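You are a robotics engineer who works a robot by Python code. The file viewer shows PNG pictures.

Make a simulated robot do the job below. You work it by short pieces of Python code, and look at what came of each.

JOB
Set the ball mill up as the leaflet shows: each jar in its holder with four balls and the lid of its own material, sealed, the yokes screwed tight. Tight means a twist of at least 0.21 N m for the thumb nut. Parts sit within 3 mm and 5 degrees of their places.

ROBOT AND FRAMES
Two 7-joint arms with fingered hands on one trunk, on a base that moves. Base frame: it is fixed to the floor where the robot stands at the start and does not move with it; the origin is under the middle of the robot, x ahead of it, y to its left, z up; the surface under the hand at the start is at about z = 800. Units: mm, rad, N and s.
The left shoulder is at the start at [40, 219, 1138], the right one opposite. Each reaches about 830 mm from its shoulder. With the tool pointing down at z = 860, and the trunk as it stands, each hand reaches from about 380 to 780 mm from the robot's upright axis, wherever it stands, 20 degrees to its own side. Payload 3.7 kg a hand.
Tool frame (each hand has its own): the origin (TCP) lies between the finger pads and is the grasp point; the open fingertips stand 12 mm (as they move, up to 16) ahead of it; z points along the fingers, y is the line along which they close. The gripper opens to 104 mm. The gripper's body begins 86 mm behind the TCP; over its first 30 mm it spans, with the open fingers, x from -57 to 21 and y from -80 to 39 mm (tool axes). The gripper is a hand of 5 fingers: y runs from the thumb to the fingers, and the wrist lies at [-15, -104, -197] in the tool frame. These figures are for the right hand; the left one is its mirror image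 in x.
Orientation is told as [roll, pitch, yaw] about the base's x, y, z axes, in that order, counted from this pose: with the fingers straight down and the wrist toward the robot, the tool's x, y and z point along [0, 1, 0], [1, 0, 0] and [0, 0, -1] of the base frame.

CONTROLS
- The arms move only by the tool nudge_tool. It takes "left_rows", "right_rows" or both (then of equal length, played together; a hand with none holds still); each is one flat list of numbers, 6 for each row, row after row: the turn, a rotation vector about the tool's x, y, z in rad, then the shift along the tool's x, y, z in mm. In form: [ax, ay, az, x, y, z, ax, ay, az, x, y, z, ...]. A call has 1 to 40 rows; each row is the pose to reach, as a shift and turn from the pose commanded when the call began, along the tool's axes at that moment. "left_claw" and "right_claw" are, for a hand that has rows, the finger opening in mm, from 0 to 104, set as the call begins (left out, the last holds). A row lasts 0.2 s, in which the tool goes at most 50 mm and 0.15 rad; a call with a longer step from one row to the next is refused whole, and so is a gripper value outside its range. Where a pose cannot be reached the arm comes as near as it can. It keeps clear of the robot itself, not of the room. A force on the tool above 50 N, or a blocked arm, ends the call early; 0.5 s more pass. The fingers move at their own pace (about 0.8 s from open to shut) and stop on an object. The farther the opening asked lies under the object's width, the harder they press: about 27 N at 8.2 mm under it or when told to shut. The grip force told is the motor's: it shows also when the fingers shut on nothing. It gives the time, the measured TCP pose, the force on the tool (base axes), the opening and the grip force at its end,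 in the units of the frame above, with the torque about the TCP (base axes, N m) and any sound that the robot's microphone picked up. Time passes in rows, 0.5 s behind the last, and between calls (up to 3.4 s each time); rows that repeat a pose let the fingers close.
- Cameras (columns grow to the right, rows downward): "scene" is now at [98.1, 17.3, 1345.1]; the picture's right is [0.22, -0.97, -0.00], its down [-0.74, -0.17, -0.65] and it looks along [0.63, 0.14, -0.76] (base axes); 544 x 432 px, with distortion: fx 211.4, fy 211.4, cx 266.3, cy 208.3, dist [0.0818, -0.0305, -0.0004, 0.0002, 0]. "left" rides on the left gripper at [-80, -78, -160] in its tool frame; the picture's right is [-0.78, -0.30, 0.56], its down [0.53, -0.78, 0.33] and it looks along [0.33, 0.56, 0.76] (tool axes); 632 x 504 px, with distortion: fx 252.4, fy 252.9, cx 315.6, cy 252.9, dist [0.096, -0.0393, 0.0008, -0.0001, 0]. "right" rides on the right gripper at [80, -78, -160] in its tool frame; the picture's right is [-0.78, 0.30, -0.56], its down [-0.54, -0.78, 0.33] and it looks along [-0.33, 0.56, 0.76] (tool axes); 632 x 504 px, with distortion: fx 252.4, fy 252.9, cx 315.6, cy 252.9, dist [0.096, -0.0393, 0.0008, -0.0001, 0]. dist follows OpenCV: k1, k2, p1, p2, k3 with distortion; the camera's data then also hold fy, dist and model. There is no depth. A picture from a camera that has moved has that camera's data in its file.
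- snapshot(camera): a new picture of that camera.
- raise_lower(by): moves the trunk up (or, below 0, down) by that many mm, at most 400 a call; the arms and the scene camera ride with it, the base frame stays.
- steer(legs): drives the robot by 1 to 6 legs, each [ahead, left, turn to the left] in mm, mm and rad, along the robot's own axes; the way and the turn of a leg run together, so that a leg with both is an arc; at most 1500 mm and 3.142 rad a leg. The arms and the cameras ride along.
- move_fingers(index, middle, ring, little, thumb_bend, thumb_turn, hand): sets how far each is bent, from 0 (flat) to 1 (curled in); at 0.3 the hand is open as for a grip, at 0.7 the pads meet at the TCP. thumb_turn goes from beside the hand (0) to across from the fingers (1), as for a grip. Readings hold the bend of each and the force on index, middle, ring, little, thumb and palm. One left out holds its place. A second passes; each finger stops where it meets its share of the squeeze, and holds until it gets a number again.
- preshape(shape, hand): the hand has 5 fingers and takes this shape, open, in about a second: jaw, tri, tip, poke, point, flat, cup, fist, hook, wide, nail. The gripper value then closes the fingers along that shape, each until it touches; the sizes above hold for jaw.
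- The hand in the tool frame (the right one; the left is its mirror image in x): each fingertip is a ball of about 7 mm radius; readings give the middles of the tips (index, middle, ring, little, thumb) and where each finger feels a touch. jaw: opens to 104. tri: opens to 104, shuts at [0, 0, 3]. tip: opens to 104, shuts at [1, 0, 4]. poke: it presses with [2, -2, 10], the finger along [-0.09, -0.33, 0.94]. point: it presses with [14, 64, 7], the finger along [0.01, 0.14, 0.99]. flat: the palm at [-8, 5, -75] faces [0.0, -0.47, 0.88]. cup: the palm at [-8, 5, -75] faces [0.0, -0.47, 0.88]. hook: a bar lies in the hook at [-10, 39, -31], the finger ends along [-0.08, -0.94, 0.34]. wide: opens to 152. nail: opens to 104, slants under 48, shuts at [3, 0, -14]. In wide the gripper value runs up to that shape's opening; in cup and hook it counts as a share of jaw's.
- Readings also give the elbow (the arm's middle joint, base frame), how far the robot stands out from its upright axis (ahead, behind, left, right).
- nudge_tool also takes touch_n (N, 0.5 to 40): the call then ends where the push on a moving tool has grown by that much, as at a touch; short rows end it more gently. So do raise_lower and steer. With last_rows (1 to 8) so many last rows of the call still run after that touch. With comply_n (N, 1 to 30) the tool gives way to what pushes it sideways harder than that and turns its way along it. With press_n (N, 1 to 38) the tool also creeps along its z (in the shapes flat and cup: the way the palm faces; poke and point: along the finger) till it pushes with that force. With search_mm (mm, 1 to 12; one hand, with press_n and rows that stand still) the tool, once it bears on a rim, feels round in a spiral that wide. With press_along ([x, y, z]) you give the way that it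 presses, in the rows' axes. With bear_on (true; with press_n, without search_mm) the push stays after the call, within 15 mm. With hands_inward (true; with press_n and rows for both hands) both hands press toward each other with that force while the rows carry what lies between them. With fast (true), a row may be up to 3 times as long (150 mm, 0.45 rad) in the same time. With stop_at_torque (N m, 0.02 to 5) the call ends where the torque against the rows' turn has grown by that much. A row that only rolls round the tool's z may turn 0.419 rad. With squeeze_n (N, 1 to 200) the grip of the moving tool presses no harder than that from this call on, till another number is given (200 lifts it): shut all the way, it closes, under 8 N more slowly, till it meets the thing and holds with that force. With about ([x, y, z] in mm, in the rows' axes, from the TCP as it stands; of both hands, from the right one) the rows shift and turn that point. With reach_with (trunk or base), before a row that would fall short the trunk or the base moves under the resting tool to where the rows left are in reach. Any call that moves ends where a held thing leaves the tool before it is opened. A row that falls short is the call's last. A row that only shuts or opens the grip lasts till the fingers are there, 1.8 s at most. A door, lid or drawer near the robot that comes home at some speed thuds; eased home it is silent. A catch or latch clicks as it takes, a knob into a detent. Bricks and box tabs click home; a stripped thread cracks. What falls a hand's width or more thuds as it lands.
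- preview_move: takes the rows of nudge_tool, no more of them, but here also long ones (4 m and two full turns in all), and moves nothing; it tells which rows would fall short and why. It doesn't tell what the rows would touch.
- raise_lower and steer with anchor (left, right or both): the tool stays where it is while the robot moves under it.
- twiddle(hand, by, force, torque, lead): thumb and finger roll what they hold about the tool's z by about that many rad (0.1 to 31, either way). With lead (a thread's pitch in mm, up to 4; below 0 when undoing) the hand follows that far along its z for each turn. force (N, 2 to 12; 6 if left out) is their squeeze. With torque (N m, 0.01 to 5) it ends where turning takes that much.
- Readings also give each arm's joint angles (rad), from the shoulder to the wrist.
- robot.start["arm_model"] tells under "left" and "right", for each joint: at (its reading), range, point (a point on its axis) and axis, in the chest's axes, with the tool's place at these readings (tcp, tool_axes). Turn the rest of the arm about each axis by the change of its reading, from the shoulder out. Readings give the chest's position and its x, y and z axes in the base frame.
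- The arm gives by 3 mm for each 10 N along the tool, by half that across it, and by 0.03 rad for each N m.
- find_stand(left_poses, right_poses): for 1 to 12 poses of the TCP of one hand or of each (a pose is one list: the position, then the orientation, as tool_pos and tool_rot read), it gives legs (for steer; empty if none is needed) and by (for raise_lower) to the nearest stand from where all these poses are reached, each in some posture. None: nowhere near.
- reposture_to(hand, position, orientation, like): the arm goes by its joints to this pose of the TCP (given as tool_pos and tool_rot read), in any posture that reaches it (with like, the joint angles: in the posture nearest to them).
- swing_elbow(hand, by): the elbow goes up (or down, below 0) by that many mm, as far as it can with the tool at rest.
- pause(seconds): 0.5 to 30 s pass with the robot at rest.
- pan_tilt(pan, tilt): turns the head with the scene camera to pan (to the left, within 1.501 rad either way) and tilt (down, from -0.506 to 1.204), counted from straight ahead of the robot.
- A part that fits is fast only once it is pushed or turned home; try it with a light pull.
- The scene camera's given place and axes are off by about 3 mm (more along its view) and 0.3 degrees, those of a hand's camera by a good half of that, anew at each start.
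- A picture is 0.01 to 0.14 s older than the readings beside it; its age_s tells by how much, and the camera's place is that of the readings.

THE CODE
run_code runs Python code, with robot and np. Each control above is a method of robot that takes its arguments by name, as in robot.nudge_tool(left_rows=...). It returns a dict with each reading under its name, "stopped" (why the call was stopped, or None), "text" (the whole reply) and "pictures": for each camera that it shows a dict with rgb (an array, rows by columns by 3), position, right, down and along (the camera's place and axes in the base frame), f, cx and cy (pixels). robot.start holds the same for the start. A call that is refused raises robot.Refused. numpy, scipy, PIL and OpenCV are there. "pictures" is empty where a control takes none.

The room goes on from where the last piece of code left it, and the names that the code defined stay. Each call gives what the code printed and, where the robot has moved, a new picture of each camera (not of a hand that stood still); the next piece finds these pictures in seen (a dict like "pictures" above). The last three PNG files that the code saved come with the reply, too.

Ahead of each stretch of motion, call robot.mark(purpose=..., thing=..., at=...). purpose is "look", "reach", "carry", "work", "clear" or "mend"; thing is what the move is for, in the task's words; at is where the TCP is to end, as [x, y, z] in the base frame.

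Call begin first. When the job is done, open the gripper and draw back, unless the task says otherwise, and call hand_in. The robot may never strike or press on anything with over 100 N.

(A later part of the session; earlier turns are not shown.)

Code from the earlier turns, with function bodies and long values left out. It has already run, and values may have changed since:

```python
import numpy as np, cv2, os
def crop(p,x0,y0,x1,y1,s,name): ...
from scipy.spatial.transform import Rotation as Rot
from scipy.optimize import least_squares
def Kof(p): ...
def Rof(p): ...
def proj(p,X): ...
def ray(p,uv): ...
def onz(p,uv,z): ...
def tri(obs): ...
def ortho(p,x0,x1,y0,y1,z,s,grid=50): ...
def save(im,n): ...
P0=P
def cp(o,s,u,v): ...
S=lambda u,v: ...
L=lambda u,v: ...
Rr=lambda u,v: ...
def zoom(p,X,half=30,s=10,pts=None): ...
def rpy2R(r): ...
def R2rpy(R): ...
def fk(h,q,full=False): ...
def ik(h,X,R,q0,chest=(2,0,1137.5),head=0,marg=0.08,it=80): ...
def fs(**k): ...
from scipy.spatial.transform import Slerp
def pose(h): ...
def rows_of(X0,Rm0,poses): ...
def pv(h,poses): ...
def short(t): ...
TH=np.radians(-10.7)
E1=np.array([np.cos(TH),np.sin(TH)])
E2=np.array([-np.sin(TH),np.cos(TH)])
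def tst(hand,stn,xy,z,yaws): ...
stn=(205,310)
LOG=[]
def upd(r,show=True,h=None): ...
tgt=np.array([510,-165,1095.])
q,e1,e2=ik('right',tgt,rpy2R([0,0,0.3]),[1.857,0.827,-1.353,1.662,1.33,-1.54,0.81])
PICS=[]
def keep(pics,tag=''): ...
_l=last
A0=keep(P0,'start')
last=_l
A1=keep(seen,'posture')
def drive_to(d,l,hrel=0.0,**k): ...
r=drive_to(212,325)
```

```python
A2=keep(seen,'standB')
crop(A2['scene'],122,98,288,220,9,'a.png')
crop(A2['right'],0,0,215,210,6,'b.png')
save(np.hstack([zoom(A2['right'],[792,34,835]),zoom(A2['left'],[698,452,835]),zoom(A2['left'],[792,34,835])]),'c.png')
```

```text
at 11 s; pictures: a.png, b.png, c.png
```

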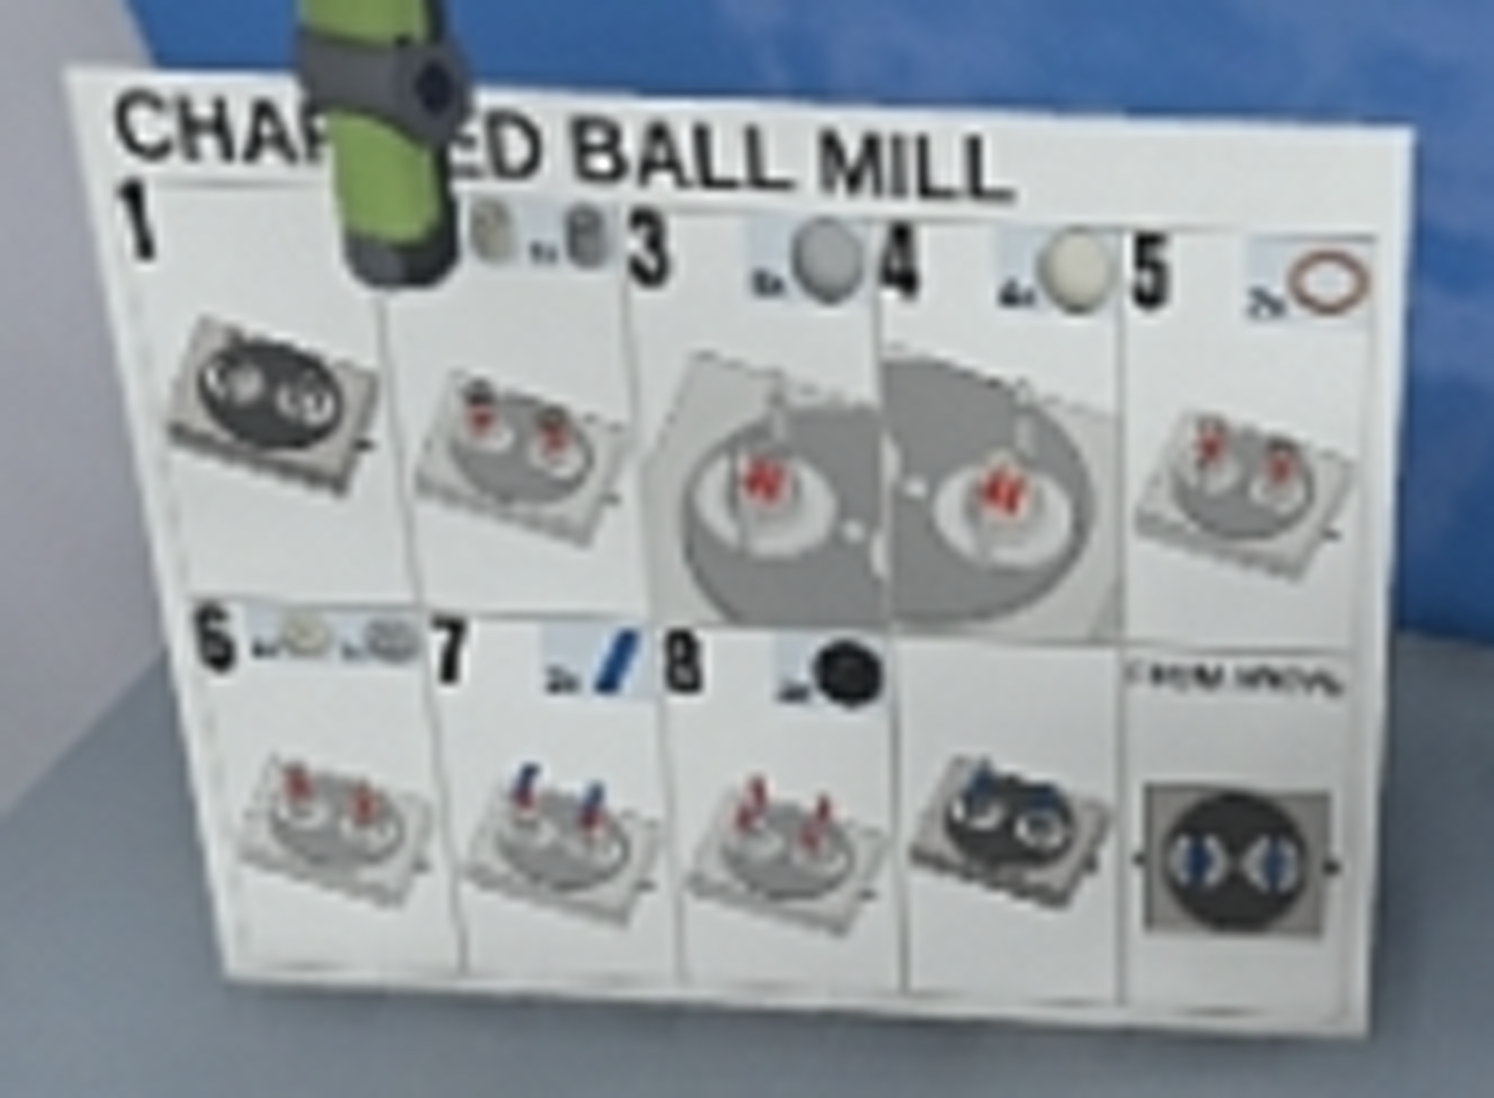

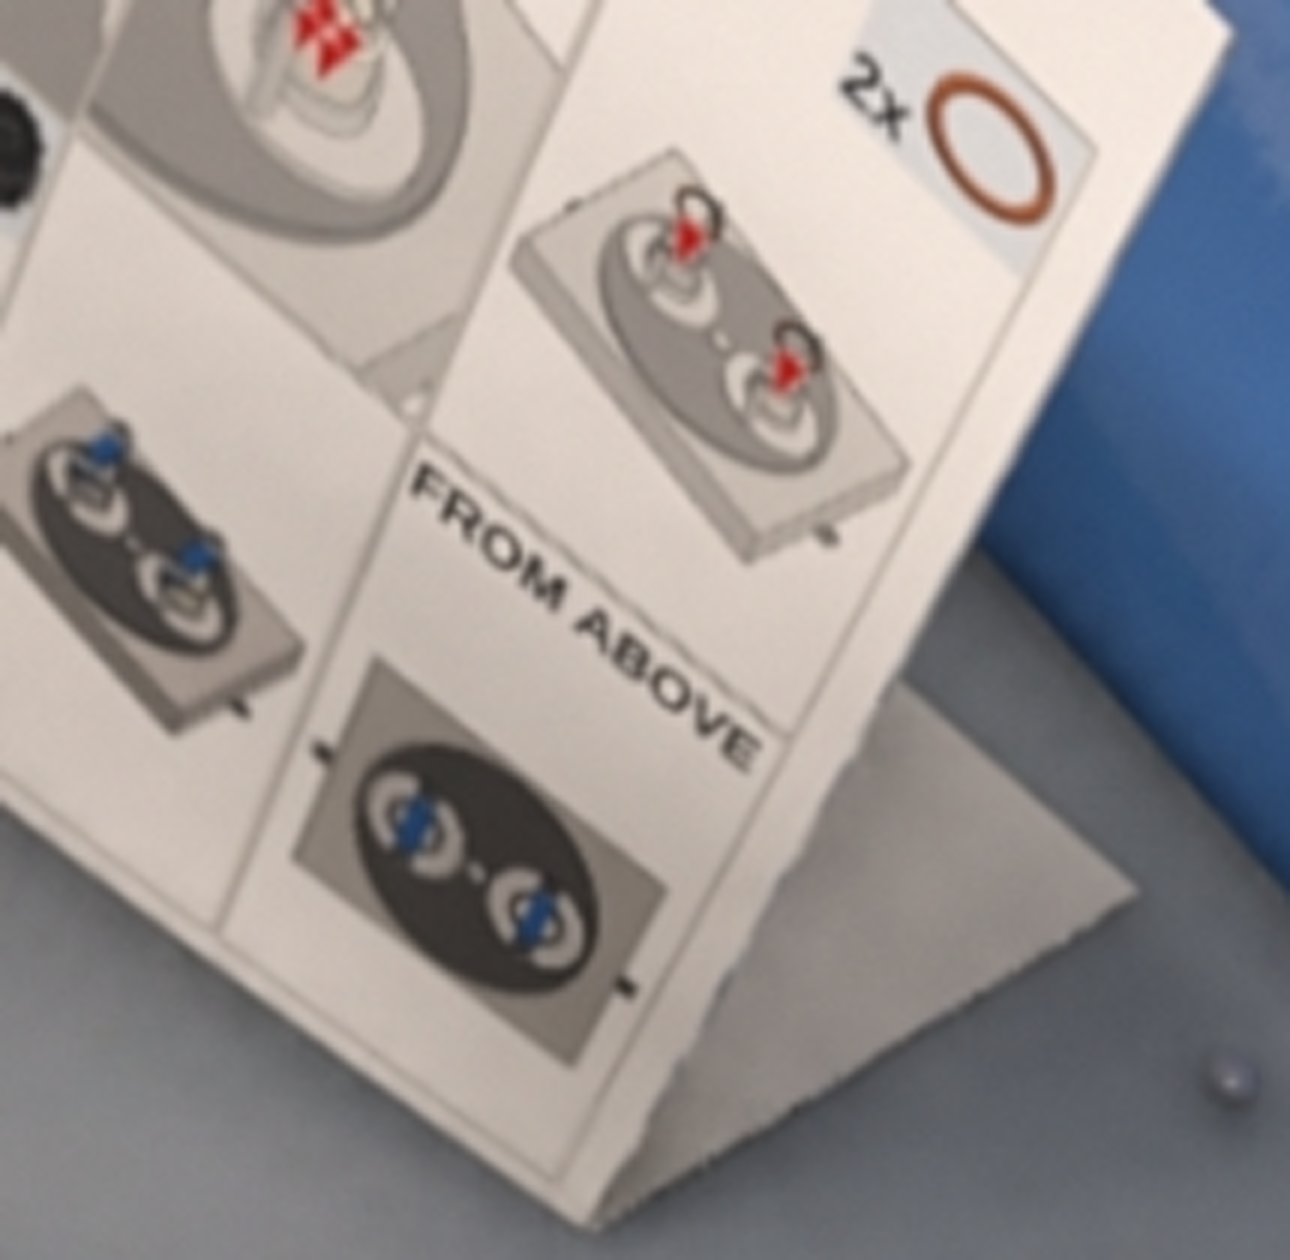

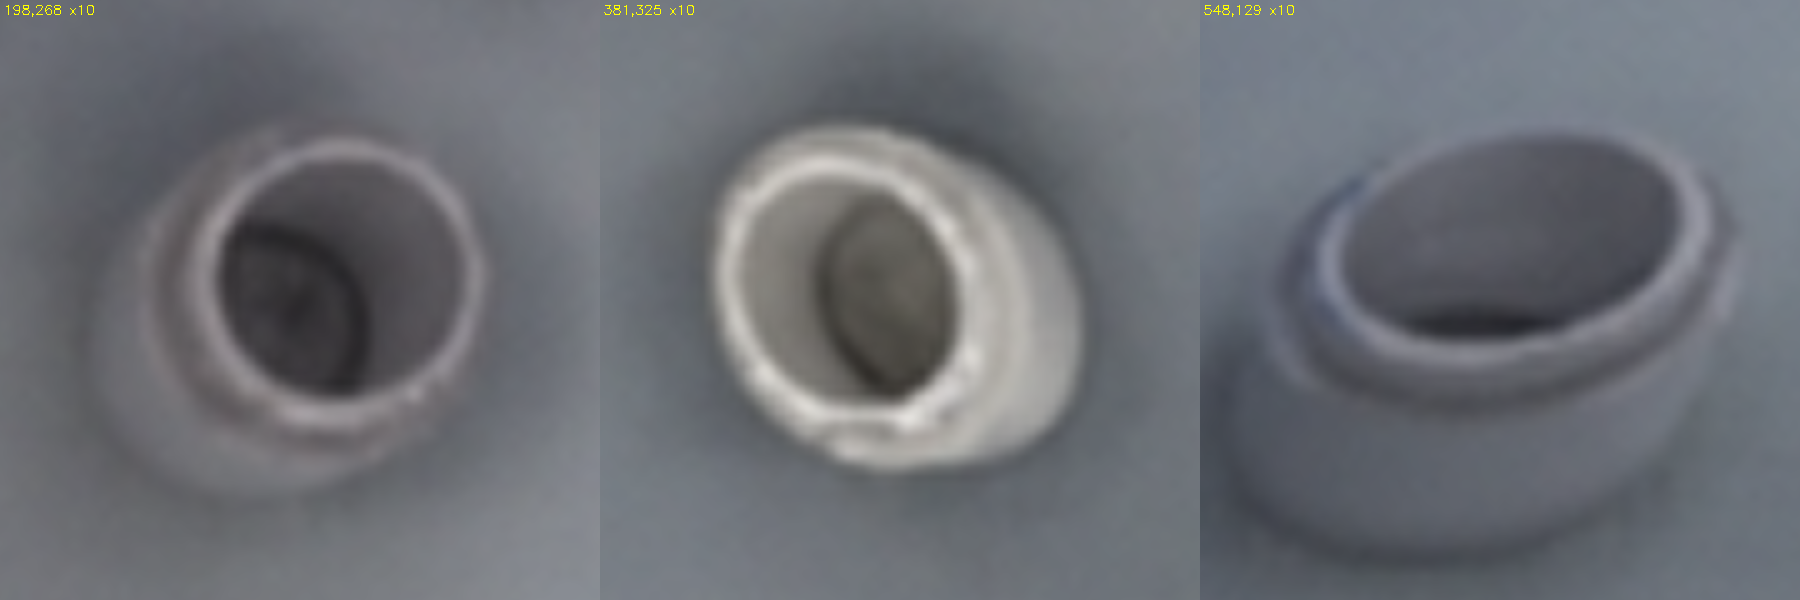

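```python
from scipy.ndimage import map_coordinates, gaussian_filter
CAL={c:np.zeros(6) for c in('scene','left','right')}
PCAL={}
def cal(p,c=None,e=None):
    c=CAL[p['cam']] if c is None else c
    e=PCAL.get(p['id'],np.zeros(6)) if e is None else e
    c=c+e
    R=Rof(p);q=dict(p);q['position']=p['position']+R.T@c[:3]
    R=Rot.from_rotvec(c[3:]).as_matrix()@R
    q['right'],q['down'],q['along']=R;return q
def curve(f,par,t,p):
    if f['type']=='circle':
        return np.c_[par[0]+par[3]*np.cos(t),par[1]+par[3]*np.sin(t),np.full(len(t),par[2])]
    if f['type']=='sphere':
        d=par[:3]-p['position'];D=np.linalg.norm(d);d/=D
        a=np.cross(d,[0.01,0,1.]);a/=np.linalg.norm(a);b=np.cross(d,a)
        return par[:3]+par[3]*D/np.sqrt(D*D-par[3]**2)*(np.outer(np.cos(t),a)+np.outer(np.sin(t),b))
def chan(p,ch):
    im=p['rgb'].astype(float)
    if ch=='g': return im.mean(2)
    if ch=='o': return im[...,0]-im[...,2]
    if ch=='b': return im[...,2]-im[...,0]
def measure(f,p0,rng=2.0,n=48,thr=3.0,par=None):
    p=cal(p0);par=np.array(f['par'] if par is None else par,float)
    t=np.arange(n)*2*np.pi/n
    if f.get('arc'):   # half-angle range about the direction to the camera
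        a0=np.arctan2(*(p['position'][:2]-par[:2])[::-1])+f['arc'][0];t=a0+np.linspace(-1,1,n)*f['arc'][1]
    uv=proj(p,curve(f,par,t,p));tg=proj(p,curve(f,par,t+0.01,p))-uv
    p2=par.copy();p2[3]+=0.5;out=proj(p,curve(f,p2,t,p))-uv
    H,W=p['rgb'].shape[:2]
    ok=(uv[:,0]>4)&(uv[:,0]<W-5)&(uv[:,1]>4)&(uv[:,1]<H-5)
    if ok.sum()<5:return None
    nr=np.c_[tg[:,1],-tg[:,0]];nr/=np.linalg.norm(nr,axis=1,keepdims=True)+1e-9;nr*=np.sign((nr*out).sum(1))[:,None]
    g=gaussian_filter(chan(p,f.get('ch','g')),0.5)
    s=np.arange(-rng-.5,rng+.51,0.1)
    pts=uv[:,None]+nr[:,None]*s[None,:,None]
    v=map_coordinates(g,[pts[...,1],pts[...,0]],order=3,mode='nearest')
    d=(v[:,10:]-v[:,:-10]);d=d*f['pol'] if f['pol'] else abs(d);ss=s[5:-5]
    i=d.argmax(1);ok&=(d.max(1)>thr)&(i>0)&(i<len(ss)-1)
    if ok.sum()<5:return None
    return dict(t=t[ok],uv=(uv+nr*ss[i][:,None])[ok],n=nr[ok],pid=p0['id'])
def resid(f,par,m,p): return ((proj(p,curve(f,par,m['t'],p))-m['uv'])*m['n']).sum(1)
def fit(f,pics,free=(0,1,2,3),rngs=(3,2,1.5),verbose=True,thr=3.0):
    par=np.array(f['par'],float);free=list(free)
    for rg in rngs:
        ms=[(m,cal(p)) for p in pics for m in [measure(f,p,rg,par=par,thr=thr)] if m]
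        if not ms: print('nothing');return par
        def fun(x):
            q=par.copy();q[free]=x;return np.concatenate([resid(f,q,m,p) for m,p in ms])
        par[free]=least_squares(fun,par[free],loss='cauchy',f_scale=0.3).x
    f['par']=par
    if verbose:print(f.get('name',''),par,[(m['pid'],len(m['t']),round(float(np.median(abs(resid(f,par,m,p)))),2)) for m,p in ms])
    return par
def ovl(p0,fs_,X=None,half=40,s=7,extra=None):
    p=cal(p0);t=np.linspace(0,2*np.pi,40,endpoint=False)
    pts=[curve(f,np.array(f['par'],float),t,p) for f in fs_]
    if extra is not None: pts.append(np.atleast_2d(extra))
    return zoom(p,fs_[0]['par'][:3] if X is None else X,half,s,np.vstack(pts))
def tile(ims,n=3):
    while len(ims)%n: ims=ims+[np.zeros_like(ims[0])]
    return np.vstack([np.hstack(ims[i:i+n]) for i in range(0,len(ims),n)])
save(tile([ortho(p,420,620,0,330,896,2.6,20) for p in (A0['left'],A1['right'],A2['scene'],A0['scene'])],2),'a.png')
crop(A1['right'],0,0,180,250,6,'b.png')
```

```text
at 11 s; pictures: a.png, b.png
```

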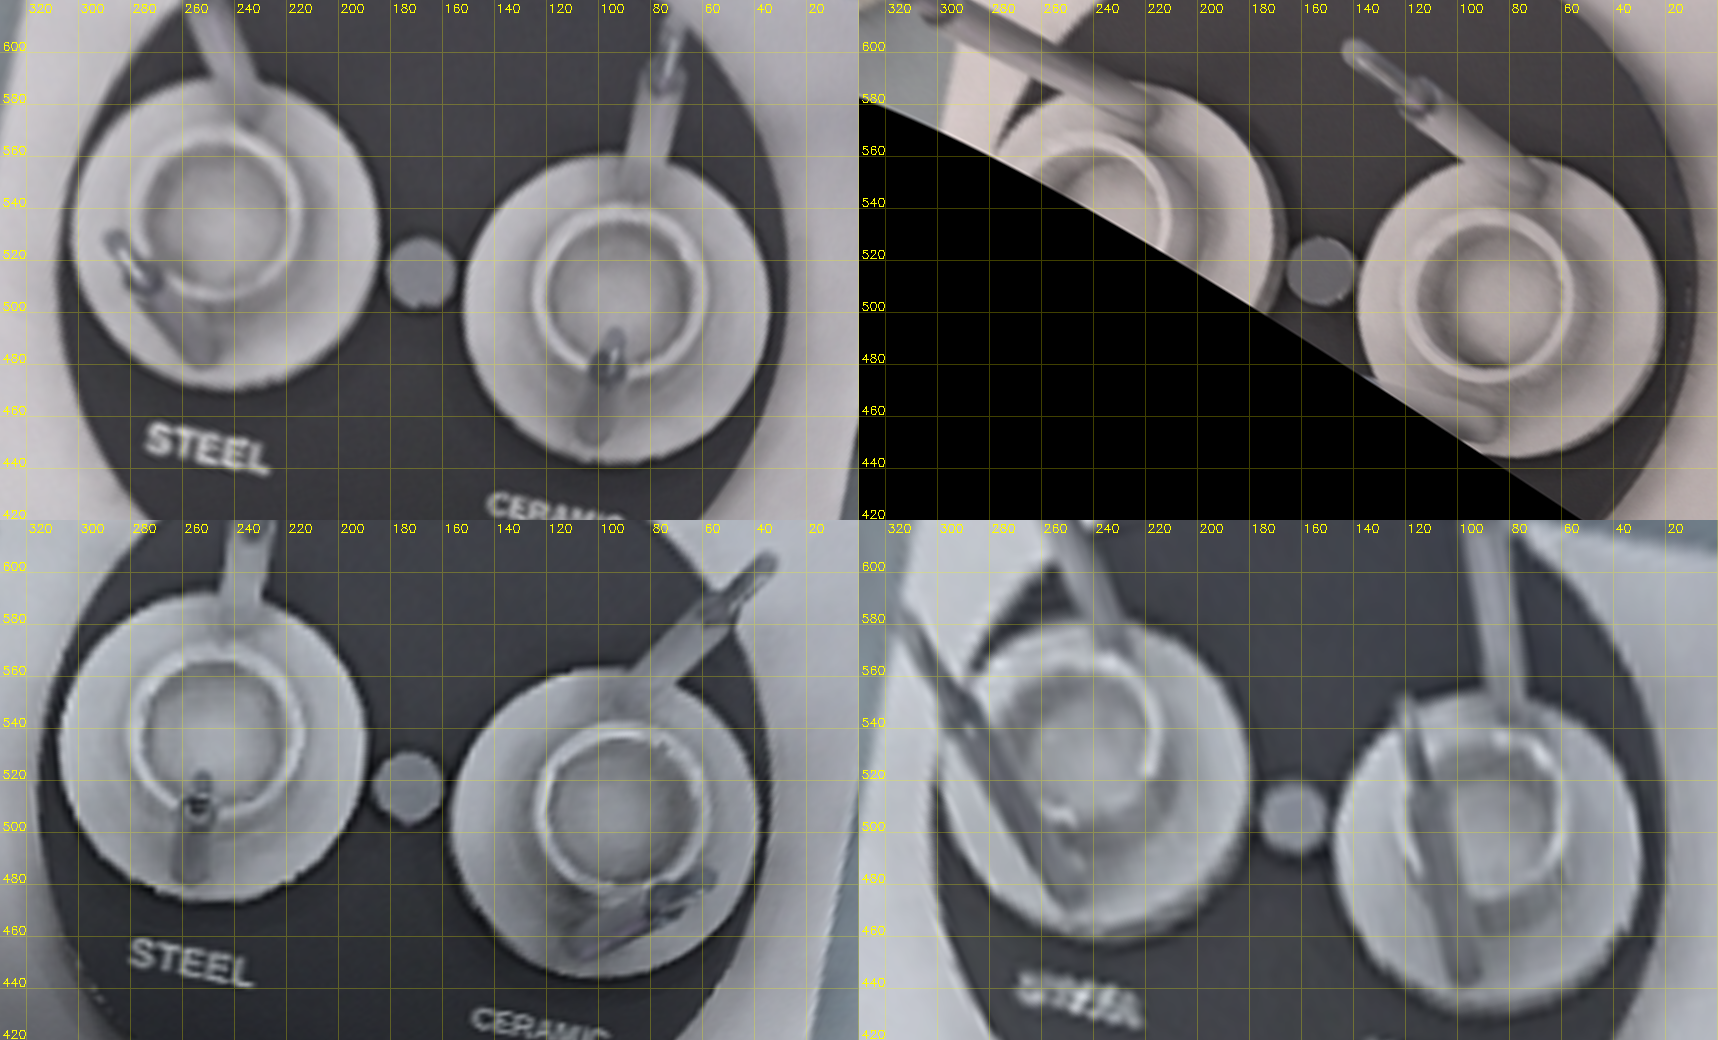

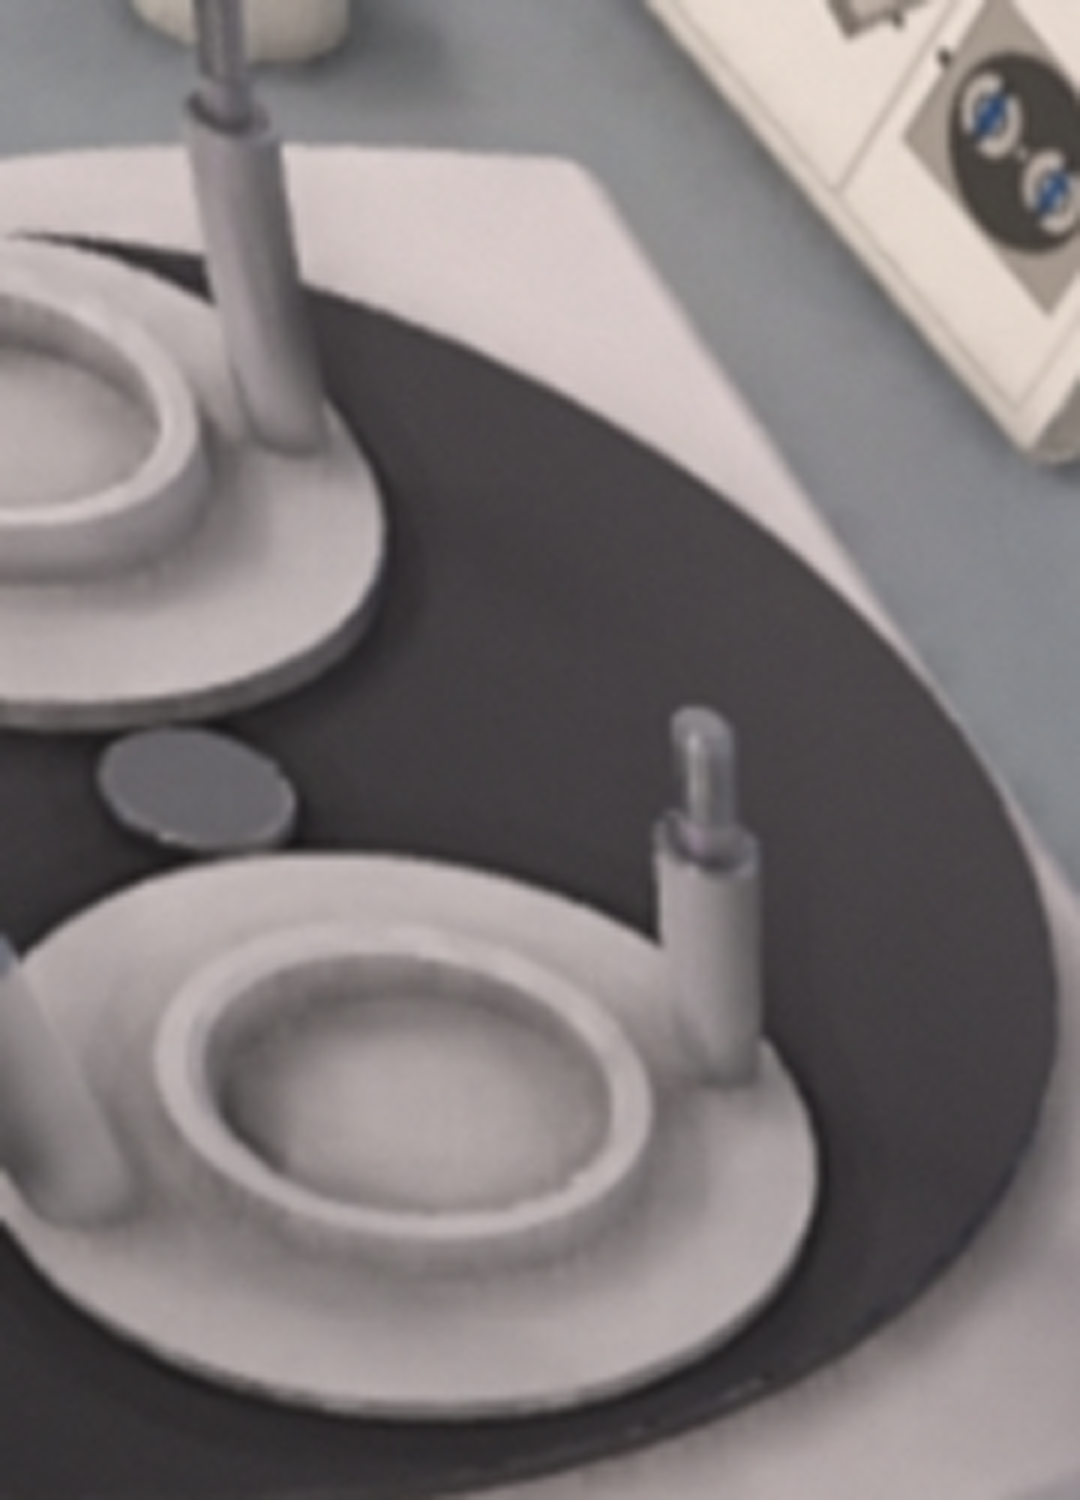

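```python
F={}
def add(name,typ,par,pol,ch='g',arc=None): F[name]=dict(name=name,type=typ,par=np.array(par,float),pol=pol,ch=ch,arc=arc)
add('rimS','circle',[536.5,246.5,896,27.5],1);add('rimC','circle',[507,90,896,27.5],1)
add('plS','circle',[536.5,246.5,884,61],-1,arc=(np.pi,1.7));add('plC','circle',[507,90,884,61],-1,arc=(np.pi,1.7))
add('hub','circle',[521.8,168.5,878,14],-1)
add('jarS','circle',[791.7,34.4,855,19],1);add('jarC','circle',[698.2,451.6,856,19],1)
add('C1','sphere',[951.3,100.6,807,7.5],-1);add('C2','sphere',[545.5,-96.5,807.5,7.5],-1)
add('Y1n','circle',[779.3,137.4,811,4.7],1,'b');add('Y1f','circle',[876,116.8,811,4.7],1,'b')
add('Y2l','circle',[605,-158.3,811,4.7],1,'b');add('Y2r','circle',[584,-256,811,4.7],1,'b')
add('R1','circle',[452,-145,812,28],-1,'o');add('R2','circle',[437,-221,812,28],-1,'o')
add('lidC','circle',[727,-292,814,28],-1,arc=(np.pi,1.5))
for n,f in F.items(): fit(f,PICS)
save(tile([ovl(PICS[i],[F[n] for n in ns],half=h,s=s) for i,ns,h,s in [(4,['rimC','plC'],75,4),(2,['rimC','plC'],50,6),(5,['rimS','plS'],50,6),(4,['R1','R2'],75,4),(6,['jarS'],30,10),(4,['Y2l','Y2r'],75,4)]]),'a.png')
print([(p['id'],p['cam'],p['tag']) for p in PICS])
```

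```text
rimS [537.66 247.31 894.83  28.21] [(0, 37, 0.29), (2, 46, 0.1), (3, 39, 0.22), (5, 47, 0.09), (6, 46, 0.28)]
rimC [508.13  91.25 893.8   28.26] [(0, 36, 0.16), (2, 44, 0.19), (3, 38, 0.22), (4, 17, 1.01), (5, 46, 0.19), (6, 46, 0.36)]
plS [538.94 247.6  879.31  61.07] [(0, 43, 0.1), (2, 45, 0.1), (3, 42, 0.1), (4, 6, 0.95), (5, 45, 0.09), (6, 45, 0.1)]
plC [508.12  91.56 880.94  60.73] [(0, 45, 0.2), (2, 45, 0.1), (3, 45, 0.2), (4, 8, 0.91), (5, 45, 0.1), (6, 45, 0.2)]
hub [523.19 169.41 876.68  13.78] [(0, 48, 0.09), (2, 48, 0.17), (3, 48, 0.12), (4, 18, 1.01), (5, 48, 0.11), (6, 48, 0.28)]
jarS [793.12  35.02 852.47  19.01] [(0, 47, 0.49), (1, 48, 0.55), (2, 48, 0.19), (3, 47, 0.48), (4, 34, 0.8), (5, 48, 0.17), (6, 48, 0.29), (7, 48, 0.53), (8, 48, 0.19)]
jarC [702.51 454.64 852.46  18.17] [(0, 48, 0.36), (2, 48, 0.12), (3, 48, 0.39), (5, 48, 0.2), (6, 47, 0.18), (8, 48, 0.39)]
C1 [952.74 100.21 807.11   6.12] [(0, 48, 0.31), (1, 48, 0.73), (2, 48, 0.1), (3, 48, 0.4), (4, 37, 1.1), (5, 48, 0.1), (6, 48, 0.34), (7, 48, 0.62), (8, 48, 0.17)]
C2 [545.07 -95.58 808.89   6.53] [(0, 44, 0.18), (1, 47, 0.64), (2, 48, 0.18), (3, 48, 0.56), (4, 41, 0.82), (5, 48, 0.17), (6, 48, 0.3)]
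Y1n [780.28 137.22 808.4    3.94] [(1, 48, 0.22), (2, 48, 0.19), (3, 12, 1.2), (4, 40, 0.61), (5, 48, 0.28), (6, 48, 0.39), (7, 48, 0.94), (8, 48, 0.23)]
Y1f [878.58 117.65 808.31   3.98] [(1, 48, 0.21), (2, 36, 0.2), (4, 38, 0.8), (5, 39, 0.11), (6, 48, 0.4), (7, 48, 0.55), (8, 48, 0.18)]
Y2l [ 606.49 -158.93  809.26    4.08] [(0, 37, 0.58), (1, 44, 0.69), (2, 48, 0.15), (3, 46, 0.39), (4, 25, 0.83), (5, 48, 0.14), (6, 48, 0.48), (7, 48, 0.25)]
Y2r [ 583.19 -255.17  813.31    3.75] [(0, 42, 0.08), (1, 48, 0.1), (3, 39, 0.11), (4, 38, 1.11), (6, 48, 0.4)]
R1 [ 452.89 -144.32  813.03   29.62] [(0, 48, 0.21), (1, 34, 0.43), (2, 17, 0.27), (3, 48, 0.21), (4, 40, 0.61), (5, 17, 0.29), (6, 48, 0.3)]
R2 [ 438.08 -219.7   813.55   29.54] [(0, 48, 0.19), (1, 40, 0.43), (3, 48, 0.19), (4, 38, 0.59), (6, 48, 0.22)]
lidC [ 728.66 -294.47  813.22   27.68] [(0, 48, 0.2), (1, 48, 0.4), (2, 48, 0.11), (3, 48, 0.2), (4, 19, 1.0), (5, 48, 0.1), (6, 48, 0.2), (7, 48, 0.1)]
[(0, 'scene', 'start'), (1, 'right', 'start'), (2, 'left', 'start'), (3, 'scene', 'posture'), (4, 'right', 'posture'), (5, 'left', 'posture'), (6, 'scene', 'standB'), (7, 'right', 'standB'), (8, 'left', 'standB')]
at 11 s; pictures: a.png
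```

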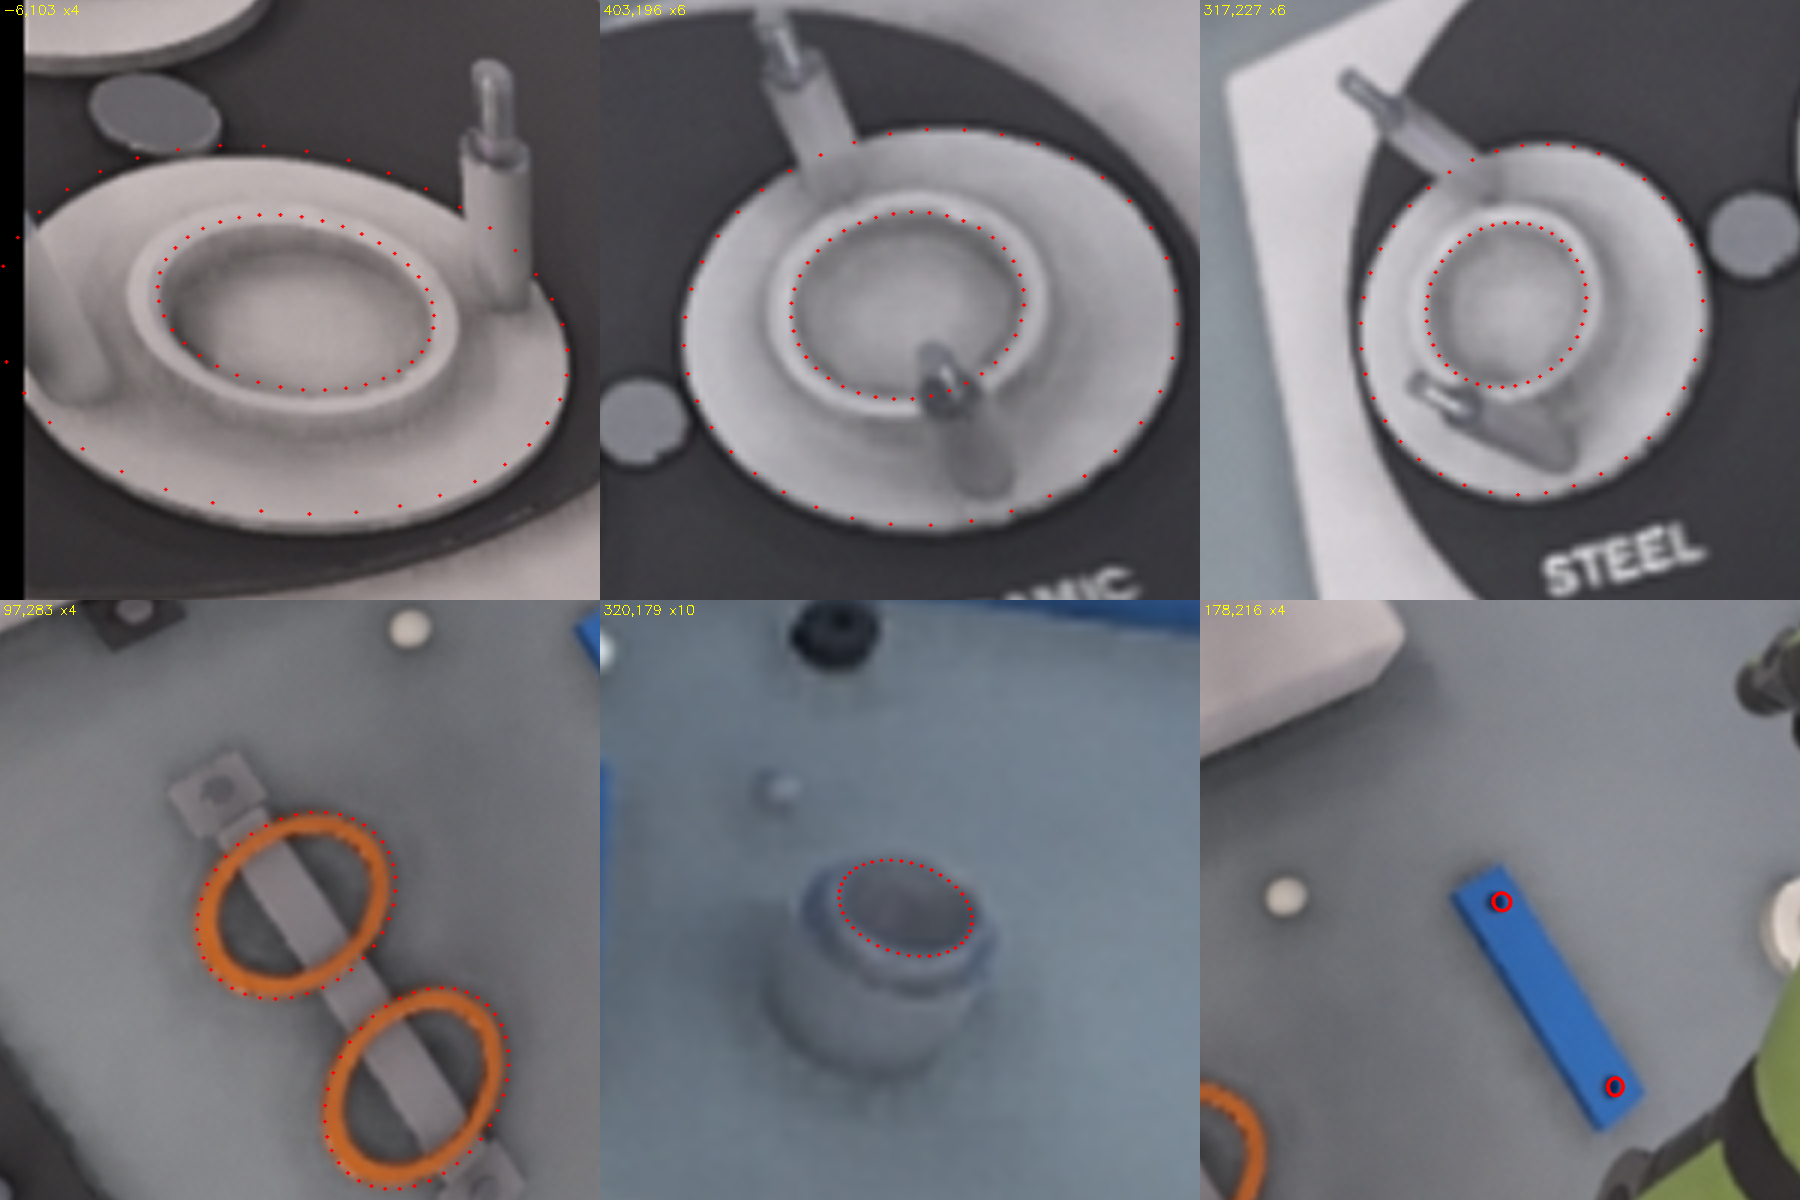

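```python
from scipy.sparse import lil_matrix
def measure(f,p0,rng=1.5,n=48,thr=3.0,par=None,sh=0):
    p=cal(p0);par=np.array(f['par'] if par is None else par,float)
    t=np.arange(n)*2*np.pi/n
    if f.get('arc'):
        a0=np.arctan2(*(p['position'][:2]-par[:2])[::-1])+f['arc'][0];t=a0+np.linspace(-1,1,n)*f['arc'][1]
    uv=proj(p,curve(f,par,t,p));tg=proj(p,curve(f,par,t+0.01,p))-uv
    p2=par.copy();p2[3]+=0.5;out=proj(p,curve(f,p2,t,p))-uv
    H,W=p['rgb'].shape[:2]
    ok=(uv[:,0]>4)&(uv[:,0]<W-5)&(uv[:,1]>4)&(uv[:,1]<H-5)
    if ok.sum()<n/3:return None
    nr=np.c_[tg[:,1],-tg[:,0]];nr/=np.linalg.norm(nr,axis=1,keepdims=True)+1e-9;nr*=np.sign((nr*out).sum(1))[:,None]
    key='_g'+f.get('ch','g')
    if key not in p0: p0[key]=gaussian_filter(chan(p,f.get('ch','g')),0.5)
    g=p0[key]
    if sh:
        ds=np.array([(a,b) for a in np.arange(-sh,sh+.1,.5) for b in np.arange(-sh,sh+.1,.5)])
        a=uv[ok][None]+ds[:,None]+0.7*nr[ok];b=uv[ok][None]+ds[:,None]-0.7*nr[ok]
        d=map_coordinates(g,[a[...,1],a[...,0]],order=1,mode='nearest')-map_coordinates(g,[b[...,1],b[...,0]],order=1,mode='nearest')
        d=d*f['pol'] if f['pol'] else abs(d)
        uv=uv+ds[(np.sign(d)*np.sqrt(abs(d))).sum(1).argmax()]
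    s=np.arange(-rng-.5,rng+.51,0.1)
    pts=uv[:,None]+nr[:,None]*s[None,:,None]
    v=map_coordinates(g,[pts[...,1],pts[...,0]],order=3,mode='nearest')
    d=(v[:,10:]-v[:,:-10]);d=d*f['pol'] if f['pol'] else abs(d);ss=s[5:-5]
    i=d.argmax(1);ok&=(d.max(1)>thr)&(i>0)&(i<len(ss)-1)
    if ok.sum()<n/3:return None
    return dict(t=t[ok],uv=(uv+nr*ss[i][:,None])[ok],n=nr[ok],pid=p0['id'])
OBS={}   # (feature,pid)->measurement
def observe(names,pids,sh=3,maxres=0.35):
    for n in names:
        f=F[n]
        for i in pids:
            m=measure(f,PICS[i],sh=sh)
            if m is None: continue
            p=cal(PICS[i])
            def fun(x): q=f['par'].copy();q[[0,1,3]]+=x;return resid(f,q,m,p)
            r=least_squares(fun,np.zeros(3),loss='cauchy',f_scale=0.3)
            good=abs(r.fun)<0.6
            if np.median(abs(r.fun))<maxres and good.sum()>=20:
                OBS[(n,i)]={k:(v[good] if k!='pid' else v) for k,v in m.items()}
SIG={'scene':np.r_[2,2,4,[.005]*3],'left':np.r_[1.2,1.2,2.4,[.003]*3],'right':np.r_[1.2,1.2,2.4,[.003]*3]}
PSIG=np.r_[[.35]*3,[.0012]*3]
PTS={};POBS={}  # point features
def bundle(verbose=True):
    names=sorted({k[0] for k in OBS});pids=sorted({k[1] for k in OBS}|{k[1] for k in POBS});cams=list(CAL);pn=sorted({k[0] for k in POBS})
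    o_f={n:18+4*i for i,n in enumerate(names)};b=18+4*len(names);o_p={p:b+6*i for i,p in enumerate(pids)};b+=6*len(pids);o_q={n:b+3*i for i,n in enumerate(pn)}
    x0=np.concatenate([CAL[c]/SIG[c] for c in cams]+[F[n]['par'] for n in names]+[PCAL.get(p,np.zeros(6))/PSIG for p in pids]+[PTS[n] for n in pn])
    keys=list(OBS);pk=list(POBS)
    def fun(x):
        cp_={p:cal(PICS[p],x[6*cams.index(PICS[p]['cam']):][:6]*SIG[PICS[p]['cam']],x[o_p[p]:o_p[p]+6]*PSIG) for p in pids}
        out=[resid(F[n],x[o_f[n]:o_f[n]+4],OBS[(n,p)],cp_[p])/(0.25*np.sqrt(len(OBS[(n,p)]['t'])/4)) for n,p in keys]
        out+=[(proj(cp_[p],x[o_q[n]:o_q[n]+3])[0]-POBS[(n,p)])/0.4 for n,p in pk]
        return np.concatenate(out+[x[:18],x[min(o_p.values()):b]]+[(x[o_f[n]:o_f[n]+4]-x0[o_f[n]:o_f[n]+4])/10 for n in names])
    r0=fun(x0);S_=lil_matrix((len(r0),len(x0)),dtype=int);i=0
    for n,p in keys+pk:
        isf=(n,p) in OBS
        k=len(OBS[(n,p)]['t']) if isf else 2;c=6*cams.index(PICS[p]['cam'])
        S_[i:i+k,c:c+6]=1;S_[i:i+k,o_p[p]:o_p[p]+6]=1
        if isf:S_[i:i+k,o_f[n]:o_f[n]+4]=1
        else:S_[i:i+k,o_q[n]:o_q[n]+3]=1
        i+=k
    for j in list(range(18))+list(range(min(o_p.values()),b))+list(range(18,18+4*len(names))): S_[i,j]=1;i+=1
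    from scipy.optimize._numdiff import approx_derivative,group_columns
    S_=S_.tocsr();grp=group_columns(S_);x=x0.copy()
    for it in range(4):
        J=approx_derivative(fun,x,abs_step=1e-4,method='2-point',sparsity=(S_,grp)).toarray();r=fun(x)
        x-=np.linalg.solve(J.T@J+1e-6*np.eye(len(x)),J.T@r)
    C=np.linalg.inv(J.T@J+1e-6*np.eye(len(x)));sd=np.sqrt(np.diag(C))
    for j,c in enumerate(cams):
        CAL[c]=x[6*j:6*j+6]*SIG[c]
        if verbose:print(c,CAL[c][:3],np.degrees(CAL[c][3:]),'sd',sd[6*j:6*j+3]*SIG[c][:3])
    for p in pids:PCAL[p]=x[o_p[p]:o_p[p]+6]*PSIG
    for n in pn:
        PTS[n]=x[o_q[n]:o_q[n]+3]
        if verbose:print(n,PTS[n],'sd',sd[o_q[n]:o_q[n]+3],[(p,np.round(proj(cal(PICS[p]),PTS[n])[0]-POBS[(m,p)],1).tolist()) for m,p in pk if m==n])
    for n in names:
        F[n]['par']=x[o_f[n]:o_f[n]+4]
        if verbose:print(n,F[n]['par'],'sd',sd[o_f[n]:o_f[n]+3],[(p,round(float(np.sqrt(np.mean(resid(F[n],F[n]['par'],OBS[(m,p)],cal(PICS[p]))**2))),2)) for m,p in keys if m==n])
use=[0,1,2,4,6,7,8]
observe(list(F),use);bundle(False);OBS.clear();observe(list(F),use,sh=1);bundle()
```

```text
scene [-1.65 -0.31  1.41] [ 0.18 -0.08 -0.2 ] sd [1.   1.02 1.37]
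left [ 0.78  0.24 -0.23] [-0.06  0.02 -0.16] sd [0.88 0.88 1.31]
right [ 0.56  0.2  -1.92] [ 0.01  0.01 -0.18] sd [0.83 0.82 1.21]
C1 [951.05  99.93 807.83   6.13] sd [1.38 1.11 1.62] [(0, 0.54), (1, 0.16), (2, 0.13), (4, 0.21), (6, 0.29), (7, 0.21), (8, 0.31)]
C2 [544.51 -95.73 805.96   6.76] sd [1.1  0.97 1.4 ] [(0, 0.71), (1, 0.25), (2, 0.21), (4, 0.19), (6, 0.2)]
R1 [ 452.31 -144.44  808.86   29.18] sd [1.09 0.98 1.43] [(0, 0.41), (1, 0.16), (4, 0.16), (6, 0.25)]
R2 [ 437.25 -220.4   808.69   29.21] sd [1.1  1.01 1.51] [(0, 0.35), (1, 0.17), (4, 0.16), (6, 0.28)]
Y1f [876.89 117.75 811.06   3.81] sd [1.27 1.08 1.53] [(0, 1.49), (1, 0.33), (2, 0.44), (4, 0.37), (6, 0.29), (7, 0.2), (8, 0.27)]
Y1n [778.96 137.59 810.13   4.16] sd [1.18 1.04 1.44] [(1, 0.22), (2, 0.24), (4, 0.22), (6, 0.21), (7, 0.24), (8, 0.26)]
Y2l [ 604.75 -158.27  807.86    3.9 ] sd [1.12 0.97 1.42] [(0, 0.34), (1, 0.22), (2, 0.27), (4, 0.17), (6, 0.17), (7, 0.28)]
Y2r [ 583.34 -256.1   808.14    3.83] sd [1.16 1.03 1.59] [(0, 0.1), (1, 0.05), (4, 0.09), (6, 0.19)]
hub [523.96 170.17 873.04  13.94] sd [1.09 0.98 1.3 ] [(0, 0.26), (2, 0.18), (4, 0.21), (6, 0.21)]
jarC [703.55 455.51 850.25  18.63] sd [1.31 1.26 1.74] [(0, 0.45), (2, 0.3), (6, 0.19), (8, 0.28)]
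jarS [791.64  35.33 852.82  19.09] sd [1.14 0.99 1.4 ] [(0, 0.4), (1, 0.2), (2, 0.27), (4, 0.2), (6, 0.23), (7, 0.12), (8, 0.15)]
lidC [ 727.93 -295.51  809.25   28.36] sd [1.26 1.12 1.7 ] [(0, 0.23), (1, 0.15), (2, 0.12), (4, 0.17), (6, 0.18), (7, 0.17)]
plC [508.84  91.77 875.79  61.39] sd [1.09 0.97 1.36] [(0, 0.15), (2, 0.09), (4, 0.13), (6, 0.12)]
plS [540.77 249.19 873.44  61.79] sd [1.27 1.05 1.79] [(0, 0.2), (2, 0.15), (6, 0.11)]
rimC [508.57  91.48 890.04  28.48] sd [1.06 0.93 1.26] [(0, 0.27), (2, 0.23), (4, 0.23), (6, 0.25)]
rimS [539.02 248.85 890.44  28.53] sd [1.12 1.02 1.33] [(0, 0.34), (2, 0.17), (4, 0.1), (6, 0.25)]
at 11 s; pictures: none, as the robot has not moved
```

```python
def Rd(yaw,roll=0,pitch=0): return rpy2R([roll,pitch,yaw])
def Rb(deg): return Rd(TH+np.radians(deg))    # yaw relative to the bench
def dense(start,wps,blend=40):
    # wps: list of (X,R) ; R may be None (interpolated by path length)
    Pn=[np.array(start[0],float)]+[np.array(w[0],float) for w in wps];Rs=[start[1]]+[w[1] for w in wps]
    pts=[Pn[0]];idx=[0]
    for i in range(1,len(Pn)):
        a,b=Pn[i-1],Pn[i]
        if i<len(Pn)-1:
            c=Pn[i+1];la,lc=np.linalg.norm(b-a),np.linalg.norm(c-b)
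            bl=wps[i-1][2] if len(wps[i-1])>2 else blend
            ra,rc=min(bl,la*.5 if i>1 else la*.8),min(bl,lc*.5 if i<len(Pn)-2 else lc*.8)
            s=b+(a-b)/max(la,1e-6)*ra;e=b+(c-b)/max(lc,1e-6)*rc
            pts+=list(np.linspace(pts[-1],s,41)[1:])
            for k,u in enumerate(np.linspace(0,1,21)[1:]):
                pts.append((1-u)**2*s+2*u*(1-u)*b+u*u*e)
                if k==9: idx.append(len(pts)-1)
        else:
            pts+=list(np.linspace(pts[-1],b,41)[1:]);idx.append(len(pts)-1)
    pts=np.array(pts);L=np.r_[0,np.cumsum(np.linalg.norm(np.diff(pts,axis=0),axis=1)+1e-4)]
    kk=[i for i,R in enumerate(Rs) if R is not None]
    rots=Slerp([L[idx[i]] for i in kk],Rot.from_matrix(np.array([Rs[i] for i in kk])))(np.clip(L,0,L[idx[kk[-1]]]))
    return pts,rots
def plan(start,wps,v=44,w=0.135,blend=40,n=None,ease=(1.5,2.5)):
    pts,rots=dense(start,wps,blend)
    ds=np.maximum(np.linalg.norm(np.diff(pts,axis=0),axis=1)/v,(rots[:-1].inv()*rots[1:]).magnitude()/w)+1e-7
    s=np.r_[0,np.cumsum(ds)]
    def prof(N):
        k=np.arange(N)+.5;return np.minimum(1,np.minimum(k/ease[0],(N-k)/ease[1]))
    if n is None:
        n=1
        while prof(n).sum()<s[-1]:n+=1
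    u=np.cumsum(prof(n));u=np.clip(u/u[-1]*s[-1],0,s[-1])
    X=np.stack([np.interp(u,s,pts[:,j]) for j in range(3)],1);Rr_=Slerp(s,rots)(u).as_matrix()
    return list(zip(X,Rr_))
def go(left=None,right=None,claw={},hold=0,check=True,tag='',dry=False,v=44,w=0.135,blend=40,ease=(1.5,2.5),**k):
    W={h:x for h,x in(('left',left),('right',right)) if x}
    pl={h:plan(pose(h),x,v,w,blend,ease=ease) for h,x in W.items()};n=max(len(p) for p in pl.values())
    pl={h:plan(pose(h),x,v,w,blend,n=n,ease=ease) for h,x in W.items()}
    args={h+'_rows':rows_of(*pose(h),p+[p[-1]]*hold) for h,p in pl.items()}
    if check or dry:
        t=robot.preview_move(**args)['text']
        if dry or not t.startswith('every'):
            print('rows',n,t)
            if dry:return pl
            raise RuntimeError('not in reach')
    for h,c in claw.items():args[h+'_claw']=float(c)
    r=upd(robot.nudge_tool(**args,**k),h=list(W)[0] if len(W)==1 else None)
    global cur
    cur=keep(r['pictures'],tag);print('rows',n,'pics',{k:p['id'] for k,p in cur.items()})
    return r
jS=F['jarS']['par'][:2].copy();jC=F['jarC']['par'][:2].copy()
robot.mark(purpose='reach',thing='steel jar and ceramic jar',at=[*jS,834])
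r=go(left=[([*jC,890],Rb(-45))],right=[([*jS,890],Rb(40))],claw={'left':84,'right':84},tag='above jars')
```

```text
t=13.2 stopped=None
 left: [705.5, 455.4, 890.7] [-0.004, 0.001, -0.97] F[-0.3, 0.3, -0.4] T[-0.01, -0.01, -0.02] w=84.0 g=0.0 ff=[0.0, 0.1, 0.0, 0.0, 0.0, 0.0]
 right: [793.3, 35.9, 890.1] [-0.004, 0.004, 0.513] F[-0.4, 1.0, 0.0] T[-0.05, 0.01, 0.0] w=84.0 g=0.1 ff=[0.0, 0.1, 0.0, 0.0, 0.0, 0.1] ["left joints allow a turn about the tool's z of: [3.316, -2.443]", "right joints allow a turn about the tool's z of: [2.967, -1.745]"]
rows 9 pics {}
at 13 s; pictures: scene, right, left
```

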